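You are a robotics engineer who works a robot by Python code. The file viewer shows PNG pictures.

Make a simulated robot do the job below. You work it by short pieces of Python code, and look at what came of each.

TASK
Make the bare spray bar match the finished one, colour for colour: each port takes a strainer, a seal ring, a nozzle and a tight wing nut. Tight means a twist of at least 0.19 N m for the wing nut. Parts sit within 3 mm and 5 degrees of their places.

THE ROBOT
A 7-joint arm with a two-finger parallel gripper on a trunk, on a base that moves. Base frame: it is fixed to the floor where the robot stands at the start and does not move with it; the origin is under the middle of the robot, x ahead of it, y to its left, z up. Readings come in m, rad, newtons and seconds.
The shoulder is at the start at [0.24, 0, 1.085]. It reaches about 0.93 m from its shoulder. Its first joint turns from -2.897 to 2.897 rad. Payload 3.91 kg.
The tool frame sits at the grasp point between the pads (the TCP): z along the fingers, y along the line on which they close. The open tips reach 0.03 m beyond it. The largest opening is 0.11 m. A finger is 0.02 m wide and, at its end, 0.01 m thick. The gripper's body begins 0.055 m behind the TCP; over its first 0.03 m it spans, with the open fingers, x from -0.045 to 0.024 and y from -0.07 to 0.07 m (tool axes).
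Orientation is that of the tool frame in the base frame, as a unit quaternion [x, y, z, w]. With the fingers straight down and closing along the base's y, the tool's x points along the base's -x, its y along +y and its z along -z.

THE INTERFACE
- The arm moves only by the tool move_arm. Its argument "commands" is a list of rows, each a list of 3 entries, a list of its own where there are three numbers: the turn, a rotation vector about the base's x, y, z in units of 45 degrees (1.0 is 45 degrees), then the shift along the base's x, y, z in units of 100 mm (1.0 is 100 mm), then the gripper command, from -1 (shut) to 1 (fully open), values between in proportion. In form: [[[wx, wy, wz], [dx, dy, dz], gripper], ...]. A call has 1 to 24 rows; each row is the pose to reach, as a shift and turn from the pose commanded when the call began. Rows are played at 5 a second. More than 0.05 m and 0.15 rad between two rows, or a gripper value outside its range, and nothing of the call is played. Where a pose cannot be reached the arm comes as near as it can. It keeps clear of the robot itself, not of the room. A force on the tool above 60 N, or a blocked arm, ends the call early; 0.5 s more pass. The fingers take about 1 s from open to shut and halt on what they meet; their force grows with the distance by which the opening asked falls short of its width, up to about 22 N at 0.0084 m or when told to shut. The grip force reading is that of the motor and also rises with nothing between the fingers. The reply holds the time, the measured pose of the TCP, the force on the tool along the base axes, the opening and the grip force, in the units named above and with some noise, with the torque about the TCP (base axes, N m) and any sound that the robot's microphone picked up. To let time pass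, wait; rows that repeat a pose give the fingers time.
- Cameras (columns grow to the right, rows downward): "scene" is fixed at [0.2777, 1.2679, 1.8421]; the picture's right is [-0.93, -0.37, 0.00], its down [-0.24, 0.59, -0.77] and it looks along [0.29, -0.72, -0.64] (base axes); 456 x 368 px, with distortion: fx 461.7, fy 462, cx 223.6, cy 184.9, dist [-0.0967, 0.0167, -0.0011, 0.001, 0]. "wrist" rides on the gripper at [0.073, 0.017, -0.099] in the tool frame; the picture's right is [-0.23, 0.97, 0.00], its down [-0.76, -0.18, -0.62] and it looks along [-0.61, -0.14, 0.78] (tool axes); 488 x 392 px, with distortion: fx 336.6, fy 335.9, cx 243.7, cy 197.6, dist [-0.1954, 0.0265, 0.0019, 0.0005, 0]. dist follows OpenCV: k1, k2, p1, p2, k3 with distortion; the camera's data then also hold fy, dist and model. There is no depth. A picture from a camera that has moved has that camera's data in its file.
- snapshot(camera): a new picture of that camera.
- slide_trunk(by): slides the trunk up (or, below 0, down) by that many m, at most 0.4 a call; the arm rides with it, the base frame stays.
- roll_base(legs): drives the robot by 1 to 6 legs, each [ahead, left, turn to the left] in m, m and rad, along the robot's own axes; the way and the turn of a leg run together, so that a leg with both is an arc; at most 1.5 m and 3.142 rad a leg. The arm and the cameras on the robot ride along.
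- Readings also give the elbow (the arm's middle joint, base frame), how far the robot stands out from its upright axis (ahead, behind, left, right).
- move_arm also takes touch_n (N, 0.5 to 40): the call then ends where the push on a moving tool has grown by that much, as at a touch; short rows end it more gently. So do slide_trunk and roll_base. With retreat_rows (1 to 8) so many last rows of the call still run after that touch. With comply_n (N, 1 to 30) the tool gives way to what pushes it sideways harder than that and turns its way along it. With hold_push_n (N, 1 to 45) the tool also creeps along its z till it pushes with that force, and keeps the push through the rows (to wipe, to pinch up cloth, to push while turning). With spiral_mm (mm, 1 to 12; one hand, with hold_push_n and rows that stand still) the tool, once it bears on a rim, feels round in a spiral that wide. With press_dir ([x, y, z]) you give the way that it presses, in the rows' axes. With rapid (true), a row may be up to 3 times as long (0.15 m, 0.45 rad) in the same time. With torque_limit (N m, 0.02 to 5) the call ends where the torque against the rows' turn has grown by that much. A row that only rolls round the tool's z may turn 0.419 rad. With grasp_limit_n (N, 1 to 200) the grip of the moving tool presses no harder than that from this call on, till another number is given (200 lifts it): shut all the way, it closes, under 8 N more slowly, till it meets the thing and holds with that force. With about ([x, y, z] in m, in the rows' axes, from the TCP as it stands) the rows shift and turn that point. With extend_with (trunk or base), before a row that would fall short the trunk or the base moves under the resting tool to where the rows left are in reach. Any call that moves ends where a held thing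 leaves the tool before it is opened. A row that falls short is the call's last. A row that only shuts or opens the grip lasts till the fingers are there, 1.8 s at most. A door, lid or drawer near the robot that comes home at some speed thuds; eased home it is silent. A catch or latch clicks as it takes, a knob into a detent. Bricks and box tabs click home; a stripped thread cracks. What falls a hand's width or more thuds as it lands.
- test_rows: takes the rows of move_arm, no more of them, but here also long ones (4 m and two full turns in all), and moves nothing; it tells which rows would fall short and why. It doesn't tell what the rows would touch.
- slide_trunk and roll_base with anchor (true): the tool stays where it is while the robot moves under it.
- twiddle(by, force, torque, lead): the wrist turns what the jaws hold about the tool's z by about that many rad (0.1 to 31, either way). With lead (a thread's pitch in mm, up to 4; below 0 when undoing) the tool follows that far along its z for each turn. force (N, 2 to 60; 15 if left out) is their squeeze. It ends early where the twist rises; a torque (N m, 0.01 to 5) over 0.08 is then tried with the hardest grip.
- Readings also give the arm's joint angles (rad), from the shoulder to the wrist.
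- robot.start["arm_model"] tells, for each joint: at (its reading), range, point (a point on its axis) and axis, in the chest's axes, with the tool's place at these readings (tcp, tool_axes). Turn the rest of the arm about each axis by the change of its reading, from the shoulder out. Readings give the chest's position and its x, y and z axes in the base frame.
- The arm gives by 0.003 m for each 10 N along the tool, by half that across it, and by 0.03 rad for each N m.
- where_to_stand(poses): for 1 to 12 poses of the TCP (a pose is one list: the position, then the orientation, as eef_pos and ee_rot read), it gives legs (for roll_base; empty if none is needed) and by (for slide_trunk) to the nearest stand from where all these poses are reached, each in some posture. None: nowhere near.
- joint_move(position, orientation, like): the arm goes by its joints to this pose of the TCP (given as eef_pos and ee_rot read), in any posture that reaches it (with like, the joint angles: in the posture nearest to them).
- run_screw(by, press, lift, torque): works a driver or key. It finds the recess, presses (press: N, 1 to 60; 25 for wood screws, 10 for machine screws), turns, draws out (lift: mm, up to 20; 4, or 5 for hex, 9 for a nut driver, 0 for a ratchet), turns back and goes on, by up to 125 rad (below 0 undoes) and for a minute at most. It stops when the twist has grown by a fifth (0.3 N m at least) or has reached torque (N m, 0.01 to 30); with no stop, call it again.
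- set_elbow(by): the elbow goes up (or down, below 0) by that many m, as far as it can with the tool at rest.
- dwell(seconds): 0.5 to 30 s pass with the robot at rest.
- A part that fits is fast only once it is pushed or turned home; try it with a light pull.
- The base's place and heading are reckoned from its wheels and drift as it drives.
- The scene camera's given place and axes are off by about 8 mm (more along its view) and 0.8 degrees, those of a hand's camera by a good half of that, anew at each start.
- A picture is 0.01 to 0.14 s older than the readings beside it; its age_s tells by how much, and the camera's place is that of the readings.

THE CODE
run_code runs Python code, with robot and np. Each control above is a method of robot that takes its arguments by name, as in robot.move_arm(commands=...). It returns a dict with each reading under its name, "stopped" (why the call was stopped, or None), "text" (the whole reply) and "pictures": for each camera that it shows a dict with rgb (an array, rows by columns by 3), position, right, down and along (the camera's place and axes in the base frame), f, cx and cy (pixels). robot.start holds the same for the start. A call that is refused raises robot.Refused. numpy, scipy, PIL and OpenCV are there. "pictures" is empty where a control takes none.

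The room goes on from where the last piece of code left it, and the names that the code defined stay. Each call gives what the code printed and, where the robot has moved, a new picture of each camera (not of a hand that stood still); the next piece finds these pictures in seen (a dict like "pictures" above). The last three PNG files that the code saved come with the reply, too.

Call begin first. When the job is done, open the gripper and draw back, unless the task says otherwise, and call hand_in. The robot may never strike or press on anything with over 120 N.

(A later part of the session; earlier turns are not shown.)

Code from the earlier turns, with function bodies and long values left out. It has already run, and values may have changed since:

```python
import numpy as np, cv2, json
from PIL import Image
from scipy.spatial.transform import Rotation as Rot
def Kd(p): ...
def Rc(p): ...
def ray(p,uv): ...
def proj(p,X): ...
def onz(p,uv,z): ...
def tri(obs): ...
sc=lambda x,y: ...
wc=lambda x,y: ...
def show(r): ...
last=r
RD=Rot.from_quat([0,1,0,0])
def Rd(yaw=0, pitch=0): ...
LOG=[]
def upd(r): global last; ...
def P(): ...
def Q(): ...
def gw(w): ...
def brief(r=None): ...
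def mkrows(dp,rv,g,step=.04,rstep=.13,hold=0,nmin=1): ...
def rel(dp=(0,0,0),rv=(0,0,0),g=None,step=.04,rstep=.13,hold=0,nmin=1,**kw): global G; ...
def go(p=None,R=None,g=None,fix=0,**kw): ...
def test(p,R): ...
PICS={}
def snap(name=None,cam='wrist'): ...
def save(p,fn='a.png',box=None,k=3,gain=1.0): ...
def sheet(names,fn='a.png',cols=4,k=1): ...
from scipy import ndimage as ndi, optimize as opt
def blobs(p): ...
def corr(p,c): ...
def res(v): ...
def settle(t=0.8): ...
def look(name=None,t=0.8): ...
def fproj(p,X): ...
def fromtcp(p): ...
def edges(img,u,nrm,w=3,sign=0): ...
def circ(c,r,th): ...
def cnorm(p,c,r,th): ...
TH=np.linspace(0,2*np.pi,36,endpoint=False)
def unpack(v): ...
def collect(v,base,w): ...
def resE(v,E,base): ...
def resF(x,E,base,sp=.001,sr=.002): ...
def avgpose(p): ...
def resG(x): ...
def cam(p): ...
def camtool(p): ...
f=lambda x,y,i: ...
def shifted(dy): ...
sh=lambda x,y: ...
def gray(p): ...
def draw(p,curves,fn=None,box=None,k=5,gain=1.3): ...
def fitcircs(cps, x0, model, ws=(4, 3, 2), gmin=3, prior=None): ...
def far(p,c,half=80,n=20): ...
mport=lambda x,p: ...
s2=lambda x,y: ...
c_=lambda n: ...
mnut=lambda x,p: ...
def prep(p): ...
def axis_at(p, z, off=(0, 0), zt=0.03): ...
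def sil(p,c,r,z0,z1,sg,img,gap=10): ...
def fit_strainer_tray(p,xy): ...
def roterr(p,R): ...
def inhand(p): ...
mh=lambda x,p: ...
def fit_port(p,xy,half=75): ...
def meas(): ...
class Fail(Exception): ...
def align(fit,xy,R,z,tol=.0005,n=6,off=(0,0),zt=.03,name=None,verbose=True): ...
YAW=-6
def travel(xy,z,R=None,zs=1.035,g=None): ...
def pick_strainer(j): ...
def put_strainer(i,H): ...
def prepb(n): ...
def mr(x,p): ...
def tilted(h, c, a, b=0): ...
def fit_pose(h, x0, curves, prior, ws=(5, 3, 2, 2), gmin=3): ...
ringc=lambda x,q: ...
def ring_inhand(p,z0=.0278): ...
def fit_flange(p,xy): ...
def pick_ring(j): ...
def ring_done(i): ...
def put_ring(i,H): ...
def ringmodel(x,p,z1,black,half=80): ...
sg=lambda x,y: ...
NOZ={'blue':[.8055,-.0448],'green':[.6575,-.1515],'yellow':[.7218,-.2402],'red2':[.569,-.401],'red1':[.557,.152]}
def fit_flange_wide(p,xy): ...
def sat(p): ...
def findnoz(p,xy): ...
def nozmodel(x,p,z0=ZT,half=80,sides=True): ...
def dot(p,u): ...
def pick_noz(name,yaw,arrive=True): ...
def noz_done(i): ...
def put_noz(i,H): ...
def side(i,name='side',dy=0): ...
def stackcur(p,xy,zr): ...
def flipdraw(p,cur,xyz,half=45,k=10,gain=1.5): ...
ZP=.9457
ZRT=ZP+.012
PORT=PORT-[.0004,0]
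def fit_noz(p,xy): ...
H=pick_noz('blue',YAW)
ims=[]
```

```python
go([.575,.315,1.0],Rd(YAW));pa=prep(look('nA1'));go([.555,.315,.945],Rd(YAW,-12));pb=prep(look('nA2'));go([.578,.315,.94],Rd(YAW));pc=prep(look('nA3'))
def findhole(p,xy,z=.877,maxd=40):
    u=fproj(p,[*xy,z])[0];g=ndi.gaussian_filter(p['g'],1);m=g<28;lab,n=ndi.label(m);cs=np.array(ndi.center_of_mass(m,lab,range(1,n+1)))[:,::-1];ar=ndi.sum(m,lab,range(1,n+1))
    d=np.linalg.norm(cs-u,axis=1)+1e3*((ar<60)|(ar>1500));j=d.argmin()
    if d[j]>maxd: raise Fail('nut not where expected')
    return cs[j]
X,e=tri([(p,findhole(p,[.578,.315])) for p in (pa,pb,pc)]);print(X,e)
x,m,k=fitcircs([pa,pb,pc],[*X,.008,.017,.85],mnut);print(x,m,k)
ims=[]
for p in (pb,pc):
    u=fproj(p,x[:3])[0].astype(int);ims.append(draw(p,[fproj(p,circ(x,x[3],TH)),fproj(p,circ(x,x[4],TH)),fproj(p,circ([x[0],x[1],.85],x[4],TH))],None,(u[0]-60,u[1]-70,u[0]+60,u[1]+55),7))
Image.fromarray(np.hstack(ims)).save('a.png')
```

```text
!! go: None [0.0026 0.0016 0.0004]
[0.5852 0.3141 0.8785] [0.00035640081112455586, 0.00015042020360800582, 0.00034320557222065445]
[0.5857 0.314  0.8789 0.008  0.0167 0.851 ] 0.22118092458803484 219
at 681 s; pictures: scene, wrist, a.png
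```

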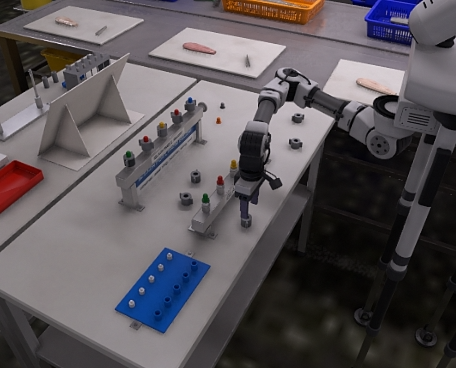

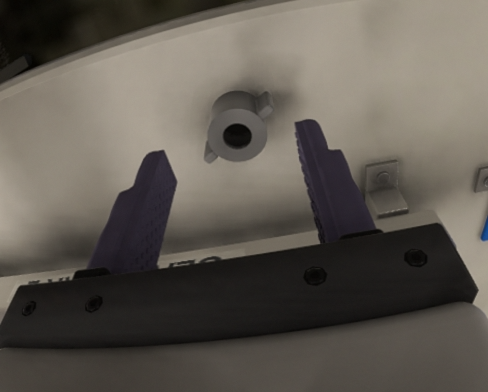

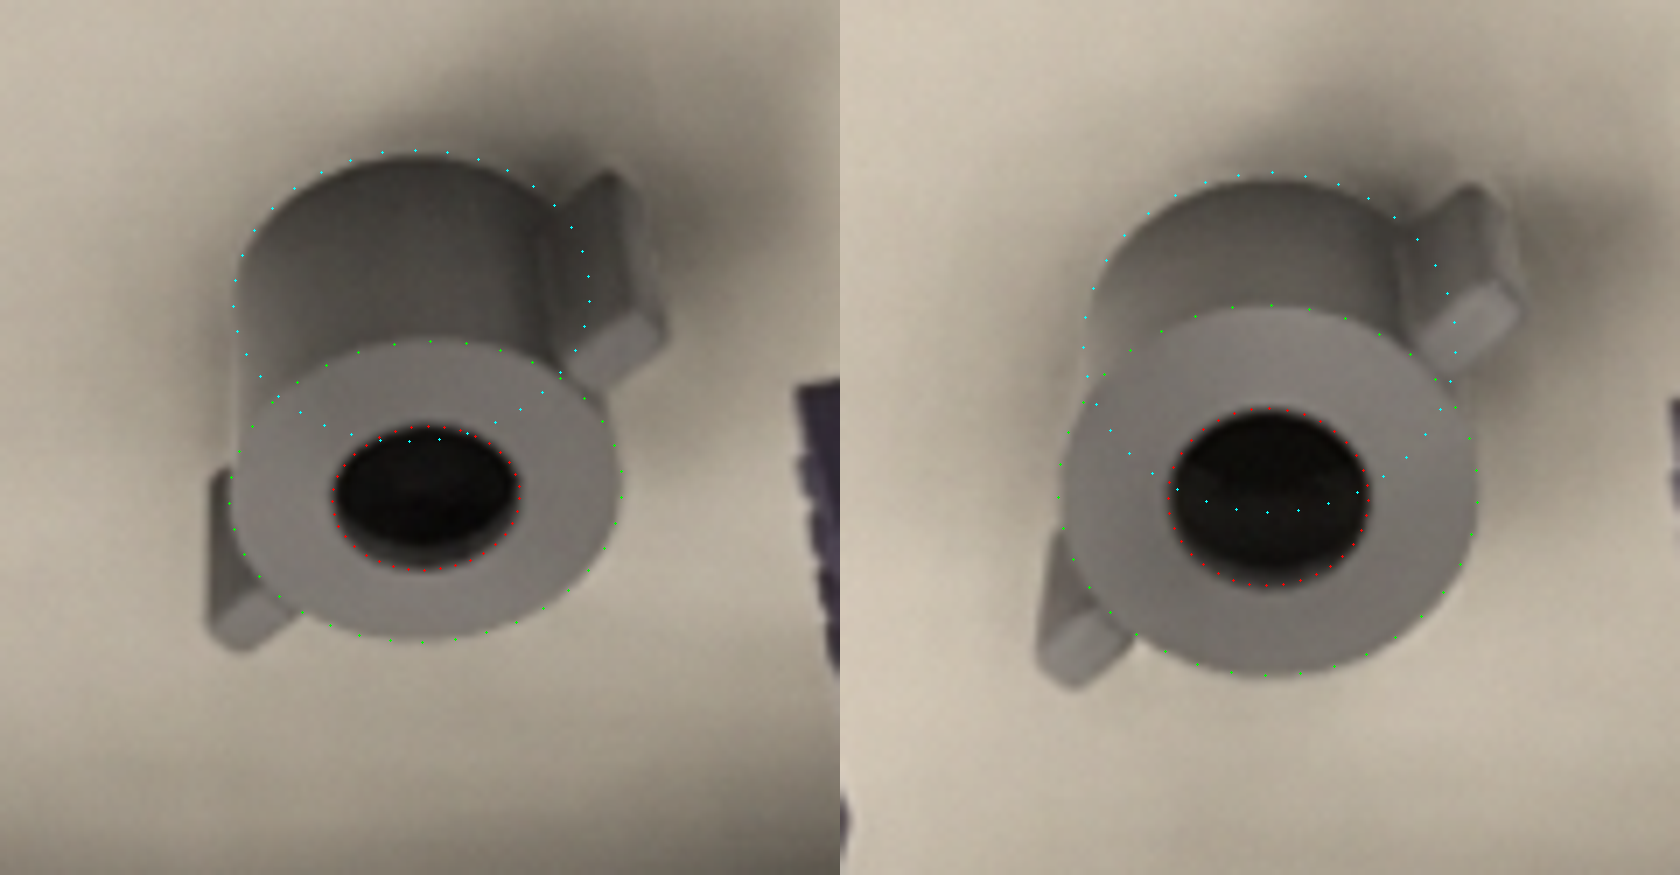

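```python
ZN=.878
def wing(p,c,zt=ZN):
    top=np.median(ndi.map_coordinates(p['g'],fproj(p,circ([c[0],c[1],zt],.0125,TH)).T[::-1],order=1))
    A=np.radians(np.arange(0,180,1.));S=[]
    for a in A:
        d=np.array([np.cos(a),np.sin(a),0]);n=np.array([-d[1],d[0],0]);s_=0
        for sg in (1,-1):
            pts=np.array([[c[0],c[1],zt-.001]+sg*r*d+o*n for r in (.019,.021,.023,.0245) for o in (-.0017,0,.0017)])
            v=ndi.map_coordinates(p['g'],fproj(p,pts).T[::-1],order=1,mode='nearest');s_+=np.minimum(abs(v-top),25).mean()
        S.append(s_)
    S=ndi.gaussian_filter1d(np.array(S),1.5,mode='wrap');return float(np.degrees(A[S.argmin()])),S.min()
def wingcur(p,c,a,zt=ZN):
    d=np.array([np.cos(np.radians(a)),np.sin(np.radians(a)),0]);return fproj(p,[[c[0],c[1],zt-.001]+t*d for t in np.linspace(-.026,.026,27)])
def fit_nut(p,xy,zt=ZN):
    X=onz(p,findhole(p,xy,zt),zt)
    x,m,k=fitcircs([p],[X[0],X[1],.008],lambda x,p:[([x[0],x[1],zt],x[2],np.r_[far(p,x,110,30)+np.pi],1,p['g'])],ws=(4,3,2))
    return x[:2],m,k
NUTTED=set()
def clearance(xy,z,yaw):
    Ry=Rot.from_euler('z',yaw,degrees=True);out={}
    obs=[('port%d'%i,PORT[i],.027 if i in NUTTED else .012,.981) for i in range(5)]+[('done',np.array([.924,-.03])+t*np.array([.094,.9956]),.028,1.048) for t in np.arange(-.1,.44,.01)]
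    for n,c,r,top in obs:
        l=Ry.inv().apply([c[0]-xy[0],c[1]-xy[1],0])[:2]  # x: away from the camera
        dh=np.hypot(max(l[0]-.048,-.03-l[0],0),max(abs(l[1])-.075,0))-r if top>z+.05 else 1
        dc=np.linalg.norm(l-[-.085,.023])-.03-r if top>z+.07 else 1
        out[n]=min(out.get(n,1),dh,dc)
    n=min(out,key=out.get);return n,round(out[n],3)
ims=[];NUT={}
for n,pic,xy in [('A','nA3',[.5857,.314]),('B','bar1',[.795,.292]),('C','pa2',[.812,.178]),('D','np4',[.548,-.135]),('E','sv1',[.585,-.3137])]:
    p=prep(PICS[pic]);x,m,k=fit_nut(p,xy);a,s_=wing(p,x);NUT[n]=(x,a);print(n,x,m,a,s_,[(y,clearance(x,.888,y)) for y in (a,a-180,a-360)])
    u=np.clip(fproj(p,[*x,ZN])[0].astype(int),45,440);ims.append(draw(p,[wingcur(p,x,a)],None,(u[0]-45,u[1]-45,u[0]+45,u[1]+45),4))
Image.fromarray(np.hstack(ims)).save('a.png')
```

```text
A [0.5862 0.3139] 0.06640427134058449 112.0 16.154328427019415 [(112.0, ('port1', np.float64(0.026))), (-68.0, ('port1', np.float64(0.008))), (-248.0, ('port1', np.float64(0.026)))]
B [0.7937 0.2894] 0.05074602091193806 167.0 10.321398273293534 [(167.0, ('done', np.float64(0.021))), (-13.0, ('port0', np.float64(0.003))), (-193.0, ('done', np.float64(0.021)))]
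C [0.8114 0.178 ] 0.029904476874070236 102.0 11.336708054450035 [(102.0, ('done', np.float64(0.023))), (-78.0, ('done', np.float64(0.018))), (-258.0, ('done', np.float64(0.023)))]
D [ 0.5497 -0.1351] 0.039181961103420884 174.0 21.8078352712664 [(174.0, ('port4', np.float64(0.088))), (-6.0, ('port4', np.float64(0.079))), (-186.0, ('port4', np.float64(0.088)))]
E [ 0.5845 -0.3122] 0.033196079389180615 34.0 18.50986169752973 [(34.0, ('port4', np.float64(0.233))), (-146.0, ('done', np.float64(0.233))), (-326.0, ('port4', np.float64(0.233)))]
at 681 s; pictures: a.png
```

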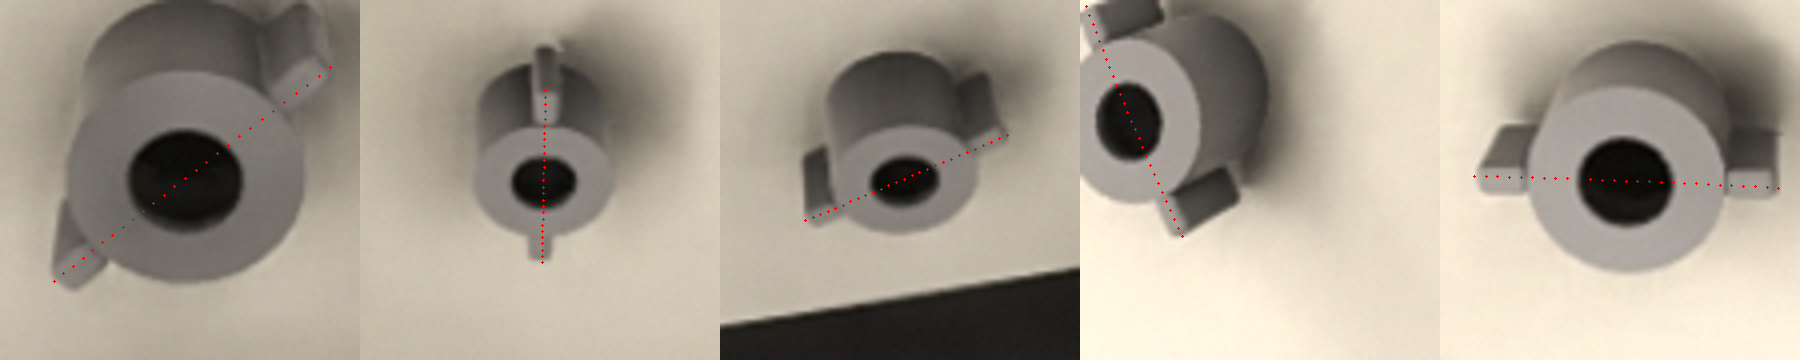

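```python
print([(y,clearance(NUT['A'][0],.888,y)) for y in range(-90,-25,10)])
def nut_inhand(p,zt):
    h=inhand(p);X=onz(h,findhole(h,[0,0],-zt),-zt)
    x,m,k=fitcircs([h],[X[0],X[1],.008],lambda x,p:[([x[0],x[1],-zt],x[2],far(p,x,110,30)+np.pi,1,p['g'])],ws=(4,3,2))
    y,m2,k2=fitcircs([h],x[:2],lambda x,p:[([x[0],x[1],-zt-.028],.0167,far(p,x,42,30)+np.pi,1,p['g'])],ws=(3,2,2))
    print(' in hand: hole',x,m,k,'bottom rim',y,m2,k2)
    return np.array([-x[0],x[1],zt+.028]),draw(h,[fproj(h,circ([x[0],x[1],-zt],x[2],TH)),fproj(h,circ([x[0],x[1],-zt],.0167,TH)),fproj(h,circ([x[0],x[1],-zt-.028],.0167,TH))],None,(165,90,305,230),5,1.6)
def turn_to(yaw,pitch=0,p=None,**kw):
    # yaw is unwrapped: follows the tracked YW
    global YW
    while abs(yaw-YW)>120:
        YW+=np.sign(yaw-YW)*100;go(None,Rd(YW))
    YW=yaw;return go(p,Rd(yaw,pitch),**kw)
YW=-6
def pick_nut(n,yaw,wopen=.058):
    xy=NUT[n][0];R=Rd(yaw);print(' clearance',clearance(xy,.888,yaw))
    settle(.5)
    if P()[2]<1.055: go([*P()[:2],1.06],step=.03)
    go([*xy,1.06],g=gw(wopen));turn_to(yaw,p=[*xy,1.06]);settle(.5);go([*xy,1.0],R)
    p=prep(look('x',.5));xy,m,k=fit_nut(p,xy);print(' seen',xy,'wings',wing(p,xy))
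    r=go([*xy,.93],R,step=.005,touch_n=5)
    if r['stopped']: brief();raise Fail('touch')
    p,x,dn=align(fit_nut,xy,R,.922);a=wing(p,x)[0];da=(a-yaw+90)%180-90;print(' wings vs hand',da)
    if abs(da)>36: raise Fail('wings')
    r=rel([dn[0]*.5,dn[1]*.5,.888-p['T'][2]],step=.004,touch_n=5)
    if r['stopped']: brief();raise Fail('touch')
    p=prep(look('open',.5));x,m,k=fit_nut(p,x);it=p['R'].inv().apply([*x,ZN]-p['T']);print(' in tool',it,m)
    if abs(it[0])>.0012:
        d=np.r_[x,0]-(p['T']+p['R'].apply([0,0,it[2]]));d[2]=0;rel(d);p=prep(look('open',.5));x,m,k=fit_nut(p,x);it=p['R'].inv().apply([*x,ZN]-p['T']);print(' in tool',it,m)
    rel(g=-1,hold=3,grasp_limit_n=200);look('shut',.5);print(' width',last['width'],last['finger_force'])
    if not .030<last['width']<.035: raise Fail('width')
    rel([0,0,.04],step=.008);p=prep(look('held',.5));H,im=nut_inhand(p,it[2])
    Image.fromarray(np.hstack([draw(PICS['open'],[],None,(165,90,305,230),5,1.6),im])).save('a.png')
    return H,da
H,DA=pick_nut('A',-40);print(H);brief()
```

```text
[(-90, ('port1', np.float64(0.01))), (-80, ('port1', np.float64(0.002))), (-70, ('port1', np.float64(0.006))), (-60, ('port1', np.float64(0.018))), (-50, ('port1', np.float64(0.029))), (-40, ('port0', np.float64(0.023))), (-30, ('port0', np.float64(0.018)))]
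 clearance ('port0', np.float64(0.023))
 seen [0.5863 0.3141] wings (114.00000000000001, np.float64(10.217079296384437))
  obj [0.5876 0.3143] fit 0.05/30 d [ 0.84 -0.06 -9.39] rot [-0.03 -0.12  0.15]
  obj [0.5863 0.3151] fit 0.06/30 d [-0.35  0.07  1.33] rot [-0.01 -0.18  0.12]
 wings vs hand -25.0
 in tool [ 0.0003 -0.0004  0.0114] 0.08427555687795583
 width 0.0314 22.3
 in hand: hole [-0.001   0.0003  0.0077] 0.22759333117287098 18 bottom rim [-0.0002  0.0002] 0.047578745232003325 22
[0.001  0.0003 0.0394]
t 699.3 p [0.5867, 0.3155, 0.9278] ypr [-40.1   0.1  -0. ] F [-0.7, 0.0, -0.3] T [0.02, -0.02, -0.04] w 0.0314 21.5 stop None q [0.398, 1.785, -1.576, 2.053, -1.379, 1.466, -0.801]
    mean force: [0.25, -0.14, -0.13]
at 699 s; pictures: scene, wrist, a.png
```

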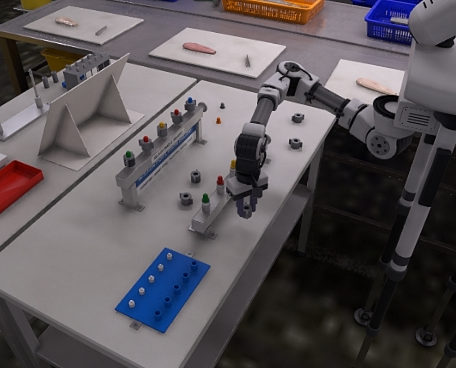

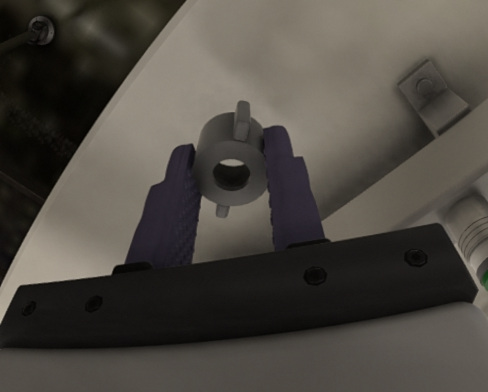

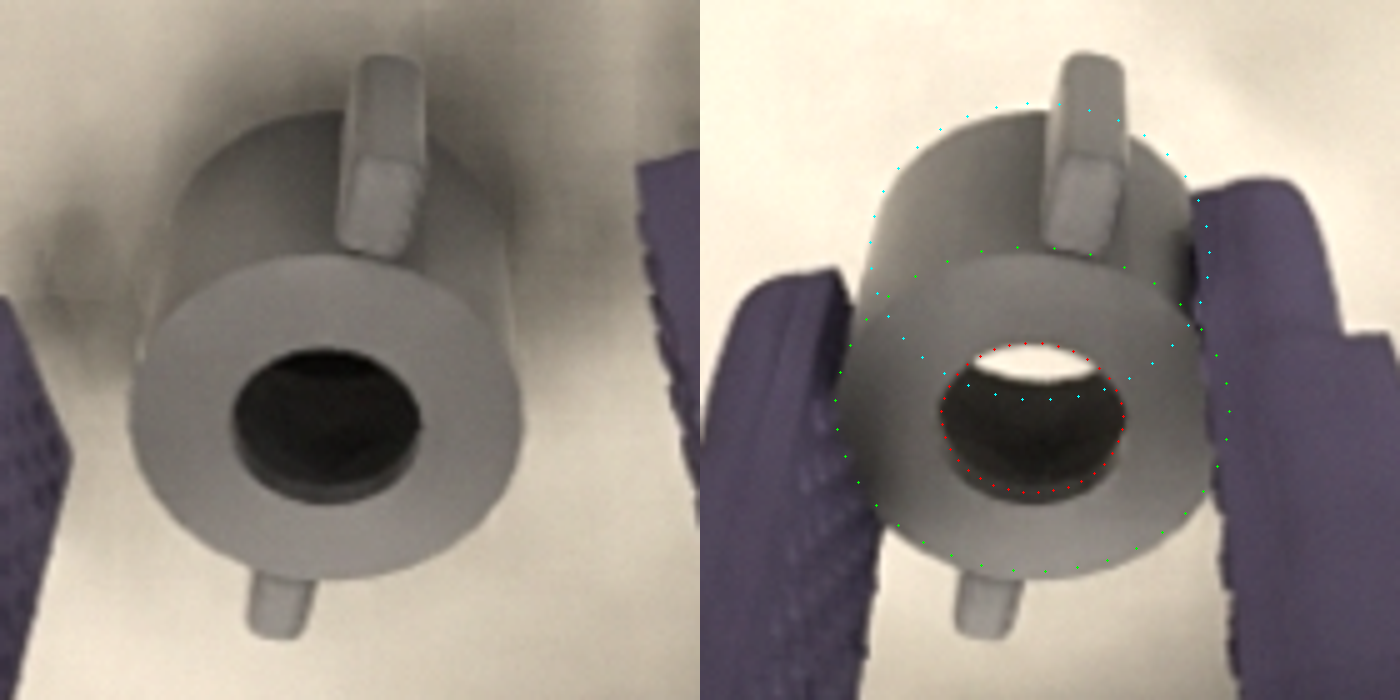

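```python
def nut_inhand(p,zt):
    h0=inhand(prep(PICS['shut']));X=onz(h0,findhole(h0,[0,0],-zt),-zt)
    x,m,k=fitcircs([h0],[X[0],X[1],.008],lambda x,p:[([x[0],x[1],-zt],x[2],far(p,x,110,30)+np.pi,1,p['g'])],ws=(4,3,2))
    h=inhand(p)
    y,m2,k2=fitcircs([h],x[:2],lambda x,p:[([x[0],x[1],-zt-.028],.0167,far(p,x,42,30)+np.pi,1,p['g'])],ws=(3,2,2))
    print(' in hand: hole',x,m,k,'bottom rim',y,m2,k2)
    return np.array([-(x[0]+y[0])/2,x[1],zt+.028]),draw(h,[fproj(h,circ([x[0],x[1],-zt],x[2],TH)),fproj(h,circ([x[0],x[1],-zt],.0167,TH)),fproj(h,circ([x[0],x[1],-zt-.028],.0167,TH))],None,(165,90,305,230),5,1.6)
H,_=nut_inhand(prep(PICS['held']),.0114);print(H)
h=inhand(prep(PICS['held']));print('bore edge',onz(h,(340/5+165,381/5+90),-H[2]))
go([*P()[:2],1.06],step=.03);go([*PORT[0],1.06]);turn_to(45,p=[*PORT[0],1.06]);settle(.5);go([*PORT[0],1.032],Rd(45));brief()
p=prep(look('x'));x,m,k=fit_flange(p,PORT[0]);print(x,m,k)
draw(p,[fproj(p,circ([*x,ZP],.011,TH))],'a.png',(175,50,295,180),7,1.5);
```

```text
in hand: hole [-0.0006  0.0002  0.0079] 0.19435543366073166 30 bottom rim [-0.0002  0.0002] 0.04690979815613101 22
[0.0004 0.0002 0.0394]
bore edge [ 0.0132 -0.0029 -0.0394]
!! go: None [-0.0006  0.0014 -0.0028]
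t 705.9 p [0.6922, 0.367, 1.0302] ypr [44.7 -0.4 -0.3] F [0.8, -0.7, 0.2] T [-0.03, -0.02, -0.02] w 0.0314 21.9 stop None q [0.188, 1.768, -1.393, 1.543, -1.382, 1.747, -2.539]
    joints allow a turn about the tool's z of: [5.585, -0.349]
[0.6923 0.3688] 0.06911980436821173 30
at 707 s; pictures: scene, wrist, a.png
```

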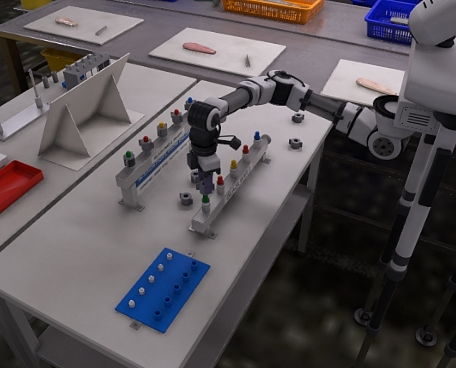

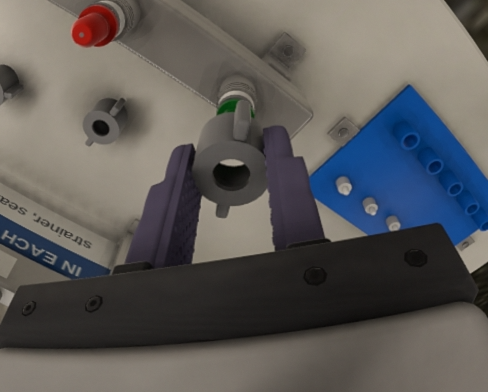

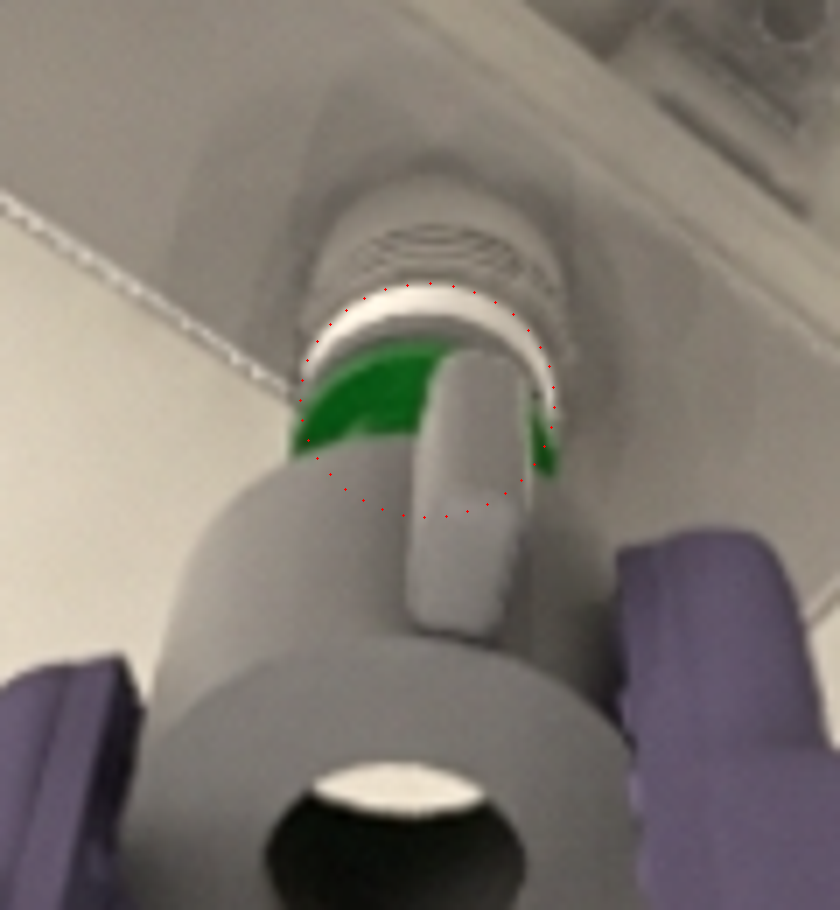

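```python
p,x,dn=align(fit_flange,PORT[0],Rd(45),1.018,off=H[:2],zt=H[2],tol=.00045,name='al')
r=rel([dn[0]*.5,dn[1]*.5,.972-p['T'][2]],step=.002,touch_n=4);brief();look('in');brief();print('nut bottom',P()[2]-H[2])
Image.fromarray(np.hstack([draw(PICS[n],[],None,(165,70,305,220),6,1.6) for n in ('al','in')])).save('a.png')
```

```text
obj [0.6923 0.3688] fit 0.10/29 d [  0.3   1.1 -12.1] rot [-0.09  0.41  0.25]
  obj [0.6925 0.3691] fit 0.14/26 d [0.67 0.82 0.29] rot [-0.09  0.42  0.26]
  obj [0.6929 0.3692] fit 0.13/29 d [-0.43 -0.06 -3.28] rot [-0.08  0.45  0.25]
t 715.3 p [0.6908, 0.3698, 0.9817] ypr [44.9 -0.4 -0. ] F [-2.2, 0.5, 0.8] T [0.02, 0.05, -0.06] w 0.031 22.1 stop stopped in row 10: the force on the tool changed by as much as was asked; the commanded pose now lies on the row's line, as far along as the tool got q [0.197, 1.705, -1.452, 1.585, -1.436, 1.682, -2.525]
    joints allow a turn about the tool's z of: [5.585, -0.349] | stopped in row 10: the force on the tool changed by as much as was asked; the commanded pose now lies on the row's line, as far along as the tool got
t 716.1 p [0.6908, 0.3698, 0.9817] ypr [44.9 -0.4  0.1] F [-3.8, 2.1, 0.4] T [0.04, 0.04, -0.06] w 0.031 22.0 stop None q [0.197, 1.705, -1.452, 1.585, -1.436, 1.681, -2.525]
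    mean force: [-2.69, 1.16, 0.18]
nut bottom 0.9423
at 716 s; pictures: scene, wrist, a.png
```

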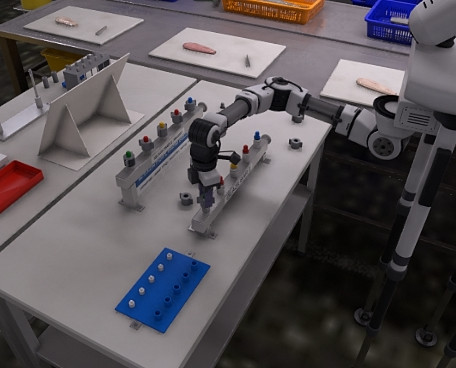

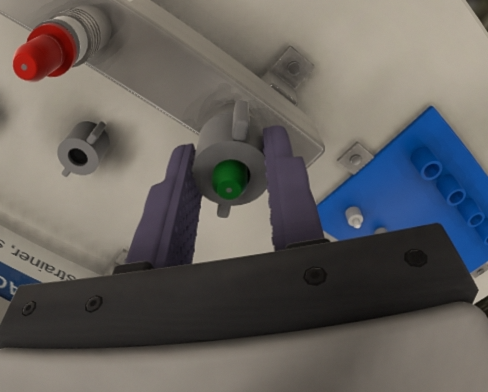

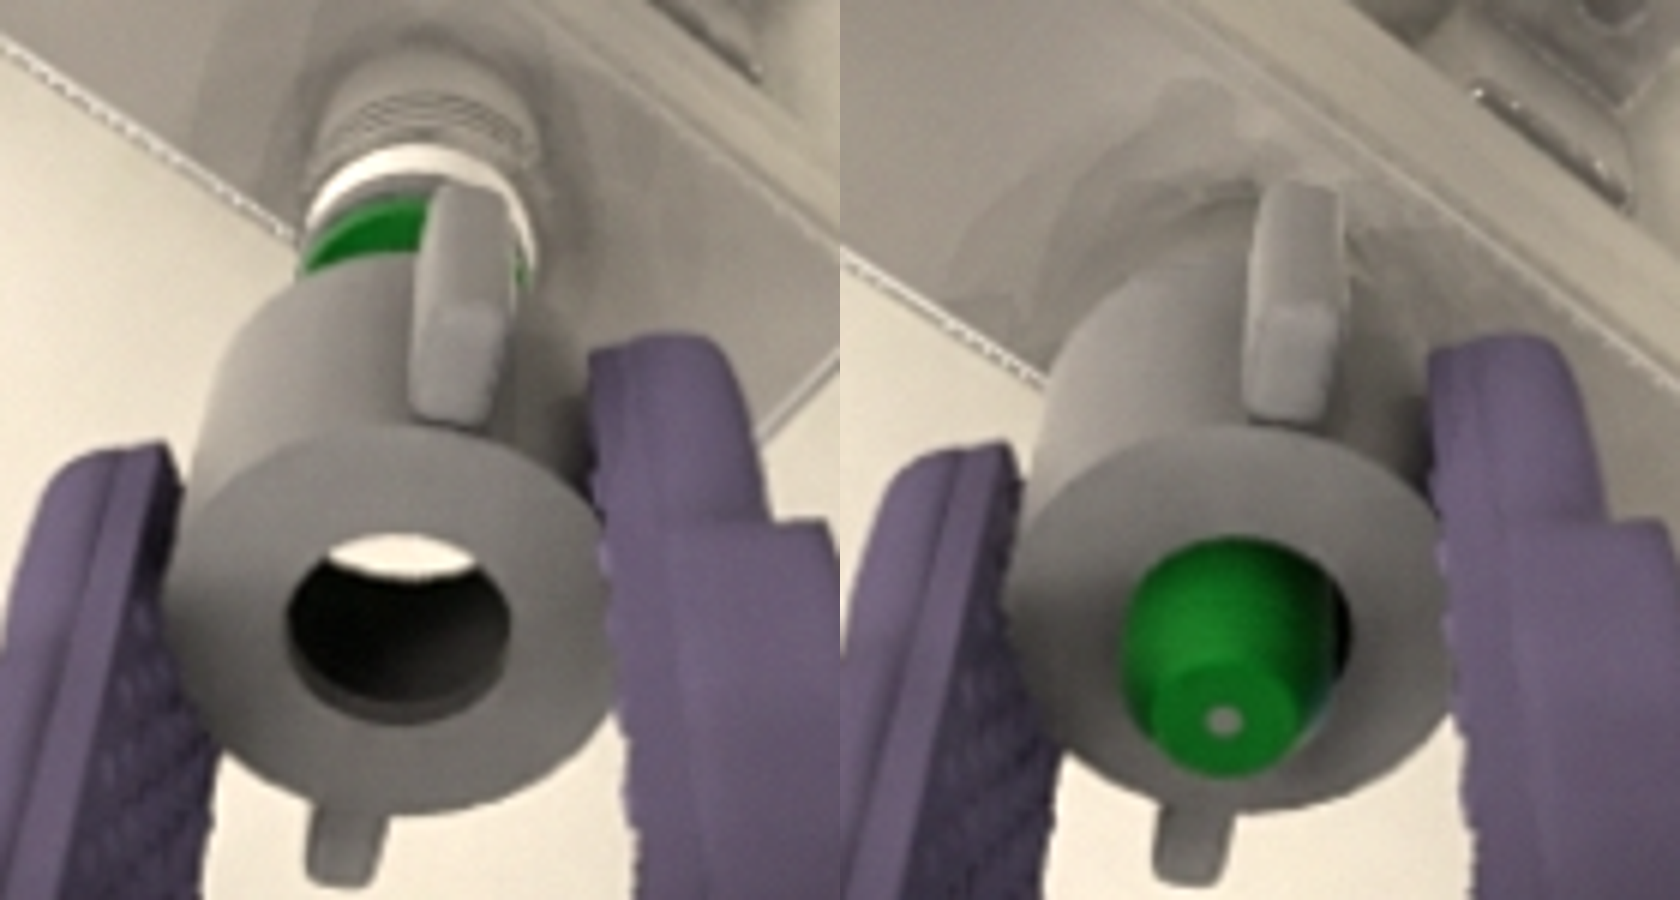

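```python
def yawnow():
    a=(Q()*RD.inv()).as_euler('ZYX',degrees=True)[0];return a+360*np.round((YW-a)/360)
def tq(n=4):
    L=[settle(.5) for i in range(n)];return np.mean([l['torque'] for l in L],0),np.mean([l['mean force'] for l in L],0)
def turn(deg,rstep=.1,**kw):
    global YW
    r=rel([0,0,0],[0,0,np.radians(deg)],rstep=rstep,**kw);YW+=deg*(.5 if r['stopped'] else 1);YW=yawnow();return r
def state(n=3):
    st=last['stopped'];ex=[l for l in last['text'].split('\n')[14:] if not l.startswith(('chest','stopped','stands'))]
    T,F=tq(n);print('yaw %.1f p %s T %s F %s w %s'%(yawnow(),P(),np.round(T,3),np.round(F,1),last['width']),st or '',ex);return T,F
state()
for k in range(3):
    r=turn(-40,hold_push_n=4,torque_limit=.18);state()
    if r['stopped']: break
print(r['text'])
```

```text
yaw 44.9 p [0.6908 0.3699 0.9817] T [ 0.057  0.027 -0.027] F [-2.9  1.   0.2] w 0.031  []
yaw 5.0 p [0.6908 0.37   0.9814] T [-0.037  0.02   0.043] F [-3.5  0.9  2. ] w 0.0311  []
yaw -35.3 p [0.6919 0.3702 0.9804] T [-0.113  0.02   0.003] F [-3.6  1.   4.1] w 0.0311  []
yaw -75.2 p [0.6921 0.3703 0.9801] T [-0.037  0.06   0.033] F [-3.   0.7  4.4] w 0.0311  []
time_s: 726.2
eef_pos: [0.6921, 0.3703, 0.9801]
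ee_rot: [0.608, 0.794, -0.003, 0.001]
contact_force: [-2.8, 0.3, 4.0]
torque: [0.0, 0.06, 0.03]
width: 0.0311
finger_force: 22.3
joint angles: [0.195, 1.805, -1.555, 1.573, -1.335, 1.593, -0.457]
elbow: [0.5917, 0.0255, 1.174]
joints allow a turn about the tool's z of: [3.491, -2.443]
trunk travel left (down, up): [-0.603, 0.079]
robot x, y, heading: [0.003, 0.0626, -0.009]
stands out: [0.752, 0.34, 0.414, 0.34]
chest position: [0.1389, 0.0598, 1.088]
chest axes: [[1.0, -0.0044, 0.0005], [0.0044, 1.0, 0.0001], [-0.0005, -0.0001, 1.0]]
at 728 s; pictures: scene, wrist
```

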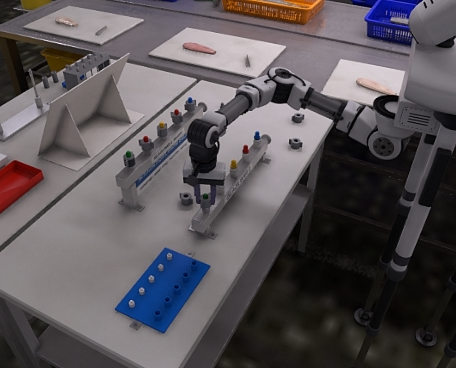

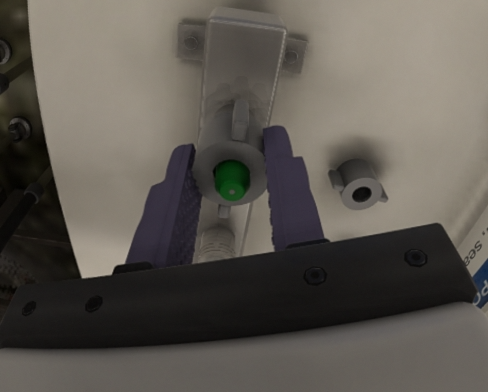

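```python
rel([-.0005,.0001,0])
for k in range(4):
    r=turn(-45,rstep=.07,hold_push_n=4,torque_limit=.18);T,F=state()
    if r['stopped'] or T[2]>.15: break
look('x');save(PICS['x'],'a.png',(150,70,320,240),5,1.5)
```

```text
yaw -120.0 p [0.6914 0.3696 0.9815] T [0.03  0.113 0.02 ] F [-0.6  2.2  3.5] w 0.0311  []
yaw -164.8 p [0.6914 0.3695 0.981 ] T [0.037 0.003 0.003] F [0.2 0.6 2.5] w 0.0311  []
yaw -210.3 p [0.6928 0.3697 0.9789] T [-0.02   0.043  0.023] F [1.  0.2 4.7] w 0.0311  []
yaw -255.0 p [0.6926 0.3697 0.9785] T [-0.01 -0.02  0.03] F [-2.6 -1.3  2.8] w 0.0311  []
at 746 s; pictures: scene, wrist, a.png
```

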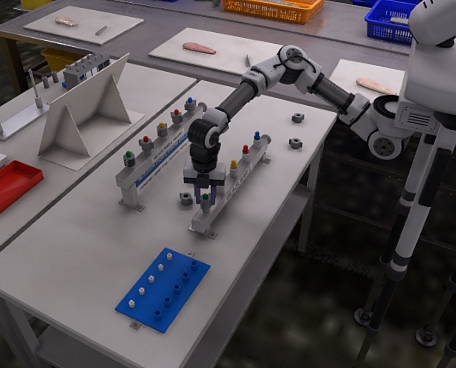

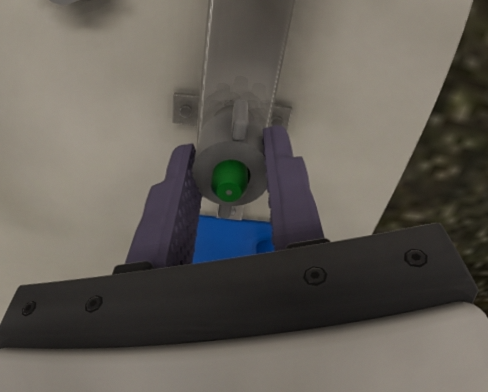

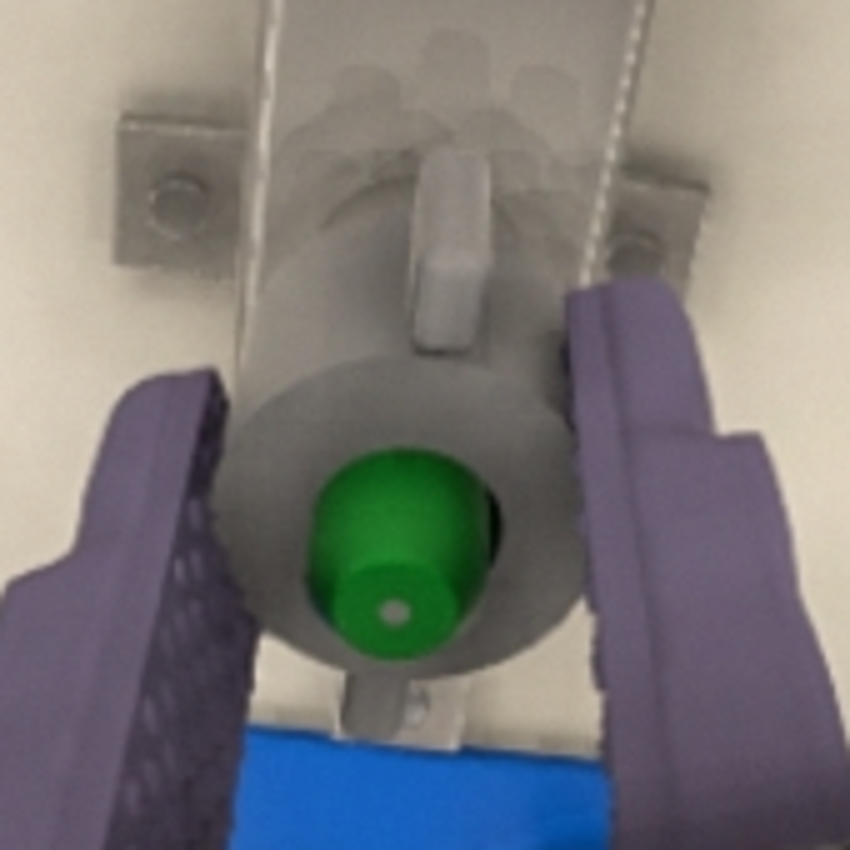

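```python
def nut_on_port(p,i,zt):
    # top face rim of a nut on a port: the far rim and near rim, sign free
    return fitcircs([p],PORT[i],lambda x,p:[([x[0],x[1],zt],.0167,np.r_[far(p,x,70,20),far(p,x,70,20)+np.pi],0,p['g'])],ws=(4,3,2),gmin=2.5)
def regrip(back,dz=0):
    global YW
    rel(g=gw(.068),hold=2)
    y0=yawnow();R=Rd(y0+back)
    rel([0,0,dz],[0,0,np.radians(back/2)],rstep=.3);rel([0,0,0],[0,0,np.radians(back/2)],rstep=.3);YW=y0+back
    p=prep(look('re',.6));rv=roterr(p,R)
    if np.linalg.norm(rv[:2])>.009: rel([0,0,0],[rv[0]*.7,rv[1]*.7,0])
    rel(g=-1,hold=3);YW=yawnow();print(' regripped',last['width'],end=' ')
    if not .030<last['width']<.034: raise Fail('width')
    return state()
def ease(F):
    if np.linalg.norm(F[:2])>2.5: rel([F[0]*.00013,F[1]*.00013,0])
T,F=regrip(300);ease(F)
for k in range(7):
    r=turn(-42,rstep=.06,hold_push_n=4,torque_limit=.15);T,F=state()
    if r['stopped'] or T[2]>.13: break
    ease(F)
look('x');Image.fromarray(np.hstack([draw(PICS[n],[],None,(150,70,320,240),5,1.5) for n in ('re','x')])).save('a.png')
```

```text
regripped 0.0329 yaw 44.8 p [0.693  0.3699 0.9783] T [ 0.     0.003 -0.01 ] F [-0.9  3.  -0. ] w 0.0329  []
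yaw 2.8 p [0.6914 0.3701 0.9787] T [-0.007  0.017  0.043] F [-0.1  0.9  4.1] w 0.0329  []
yaw -39.3 p [0.6924 0.3687 0.9776] T [0.017 0.05  0.023] F [ 0.2 -1.6  3.9] w 0.0329  []
yaw -81.2 p [0.6915 0.3692 0.9772] T [-0.023  0.037  0.043] F [-2.2 -3.1  4. ] w 0.0329  []
yaw -123.2 p [0.6924 0.369  0.9769] T [-0.017  0.037  0.043] F [-3.5 -1.8  3.3] w 0.0329  []
yaw -165.2 p [0.6907 0.3691 0.9766] T [0.023 0.007 0.053] F [-2.6 -0.7  3.7] w 0.0329  []
yaw -207.2 p [0.6902 0.3706 0.9769] T [-0.05   0.047  0.03 ] F [0.2 3.1 3.8] w 0.0329  []
yaw -249.2 p [0.6906 0.3711 0.9766] T [-0.057  0.043  0.057] F [0.3 1.8 5.7] w 0.0329  []
at 789 s; pictures: scene, wrist, a.png
```

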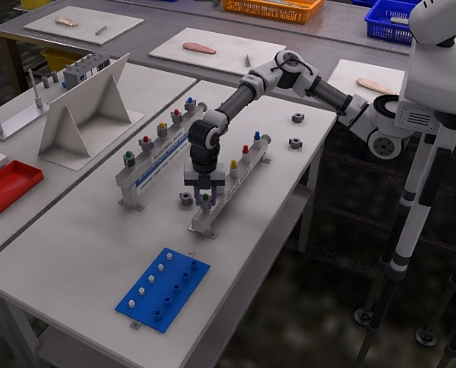

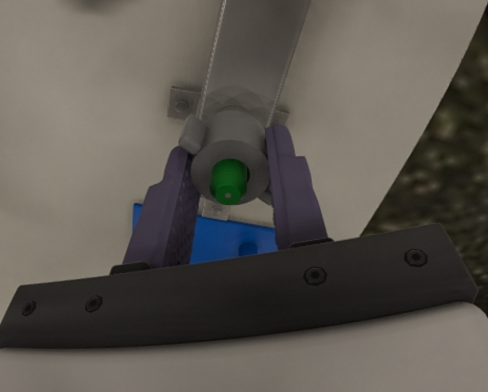

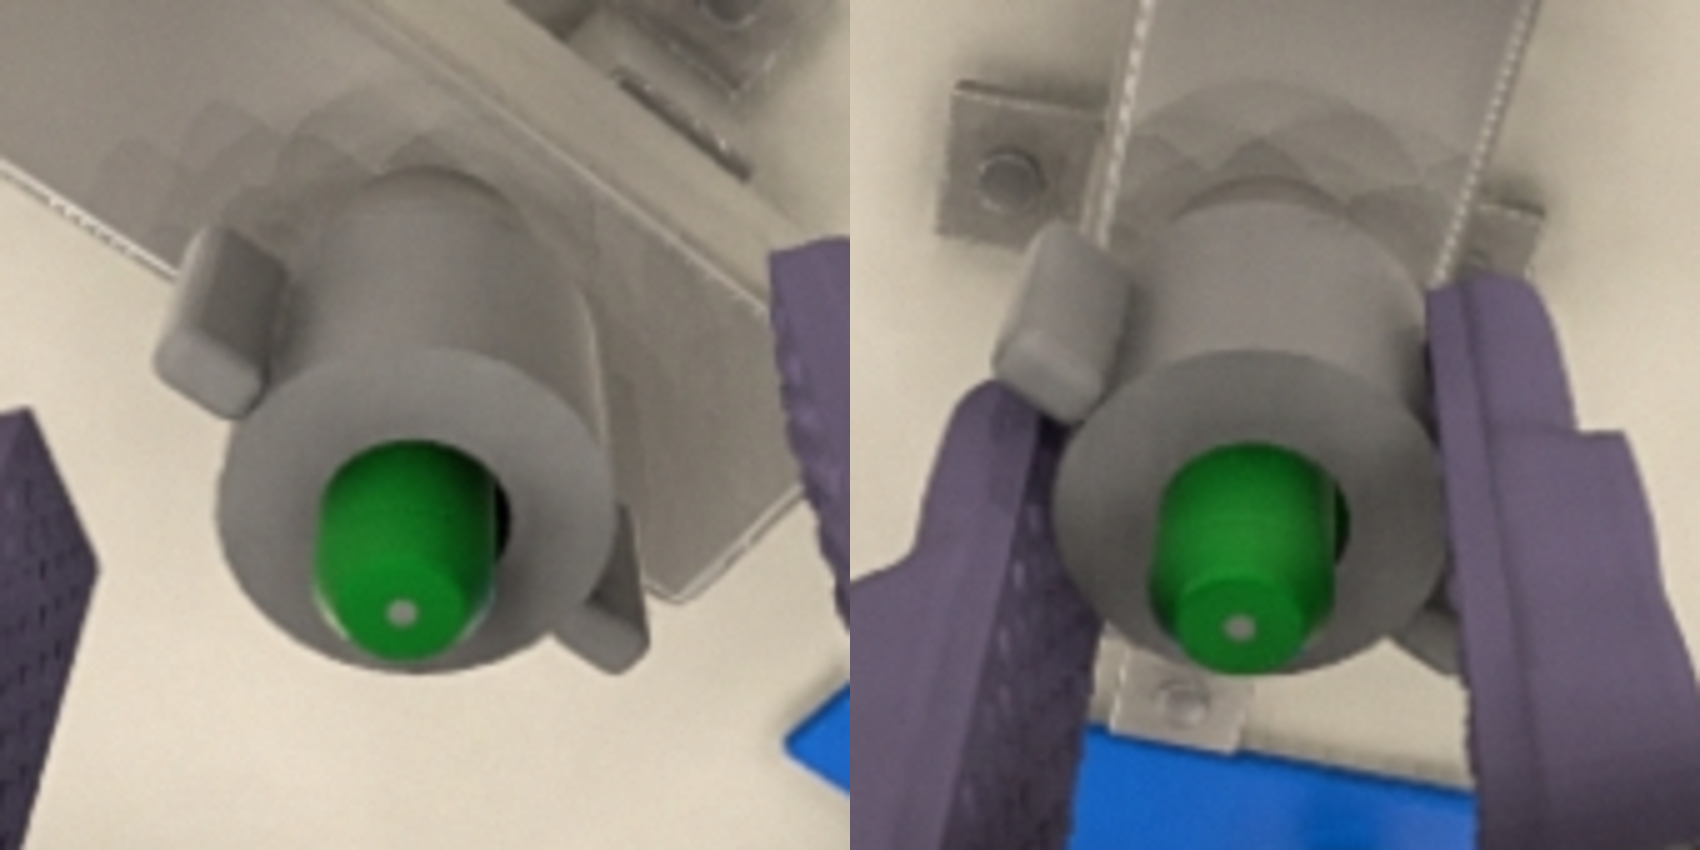

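```python
T,F=regrip(225);ease(F)
for k in range(6):
    r=turn(-38,rstep=.05,hold_push_n=4,torque_limit=.15);T,F=state()
    if r['stopped'] or T[2]>.13: break
    ease(F)
look('x');Image.fromarray(np.hstack([draw(PICS[n],[],None,(150,70,320,240),5,1.5) for n in ('re','x')])).save('a.png')
```

```text
regripped 0.033 yaw -24.2 p [0.6907 0.3694 0.9735] T [ 0.023 -0.013 -0.013] F [0.6 1.1 0.2] w 0.033  []
yaw -62.1 p [0.691  0.3697 0.9732] T [-0.05   0.053  0.04 ] F [0.1 2.7 4.3] w 0.033  []
yaw -100.4 p [0.6917 0.3695 0.974 ] T [0.003 0.013 0.043] F [0.5 0.3 4.5] w 0.033  []
yaw -135.2 p [0.6921 0.3693 0.9738] T [ 0.01   0.007 -0.093] F [0.1 0.4 0.1] w 0.033 stopped in row 14: the torque grew by the amount asked; the commanded pose is now the measured one []
at 814 s; pictures: scene, wrist, a.png
```

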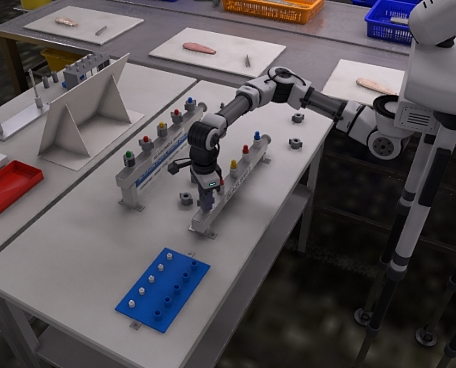

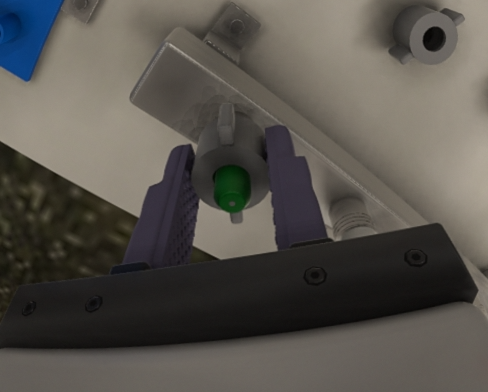

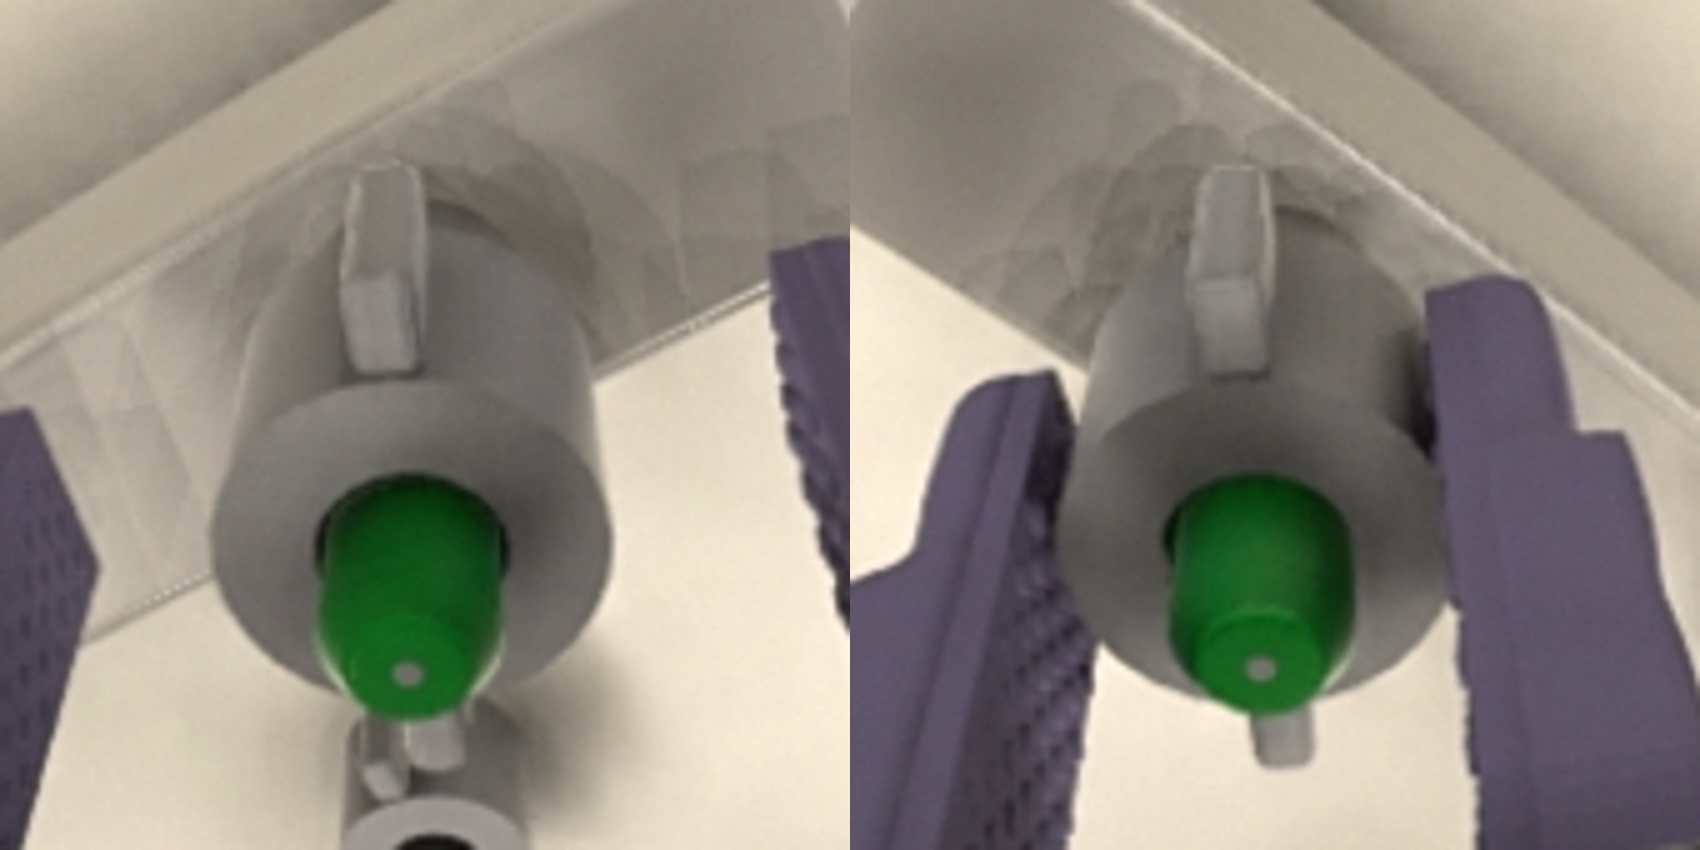

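```python
print(LOG[-6]['text'])
for k in range(12):
    r=turn(-1,rstep=.01,torque_limit=.45);t0=r['torque'][2];print('end',t0,end=' ');T,F=state(3)
    if r['stopped'] or T[2]>.27: break
look('x');Image.fromarray(np.hstack([draw(PICS[n],[],None,(150,70,320,240),5,1.5) for n in ('re','x')])).save('a.png')
```

```text
time_s: 808.2
eef_pos: [0.6917, 0.3695, 0.974]
ee_rot: [0.768, 0.64, -0.002, 0.002]
contact_force: [1.7, 0.9, 4.3]
mean force: [0.51, 0.04, 4.74]
torque: [0.0, -0.02, 0.04]
width: 0.033
finger_force: 22.1
joint angles: [0.197, 1.777, -1.546, 1.583, -1.367, 1.595, -0.005]
elbow: [0.5921, 0.0259, 1.1629]
trunk travel left (down, up): [-0.604, 0.078]
robot x, y, heading: [0.003, 0.0626, -0.009]
stands out: [0.75, 0.34, 0.409, 0.34]
chest position: [0.1405, 0.0606, 1.0886]
chest axes: [[1.0, -0.0044, 0.0003], [0.0044, 1.0, 0.0001], [-0.0003, -0.0001, 1.0]]
end 0.23 yaw -135.4 p [0.6921 0.3693 0.9738] T [-0.007  0.013  0.217] F [ 0.3 -0.  -0.2] w 0.033  []
end 0.21 yaw -136.6 p [0.6921 0.3693 0.9738] T [-0.023  0.013  0.2  ] F [-0.1  0.  -0.1] w 0.033  []
end 0.18 yaw -137.8 p [0.6921 0.3693 0.9738] T [0.    0.    0.203] F [ 0.1 -0.   0. ] w 0.033  []
end 0.25 yaw -138.8 p [0.6921 0.3693 0.9738] T [0.007 0.007 0.207] F [ 0.3  0.  -0.1] w 0.033  []
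end 0.24 yaw -139.3 p [0.6921 0.3693 0.9738] T [-0.01  -0.003  0.247] F [ 0.3 -0.   0.1] w 0.033  []
end 0.27 yaw -140.5 p [0.6921 0.3692 0.9737] T [-0.007 -0.003  0.287] F [ 0.2  0.1 -0.1] w 0.033  []
at 828 s; pictures: scene, wrist, a.png
```

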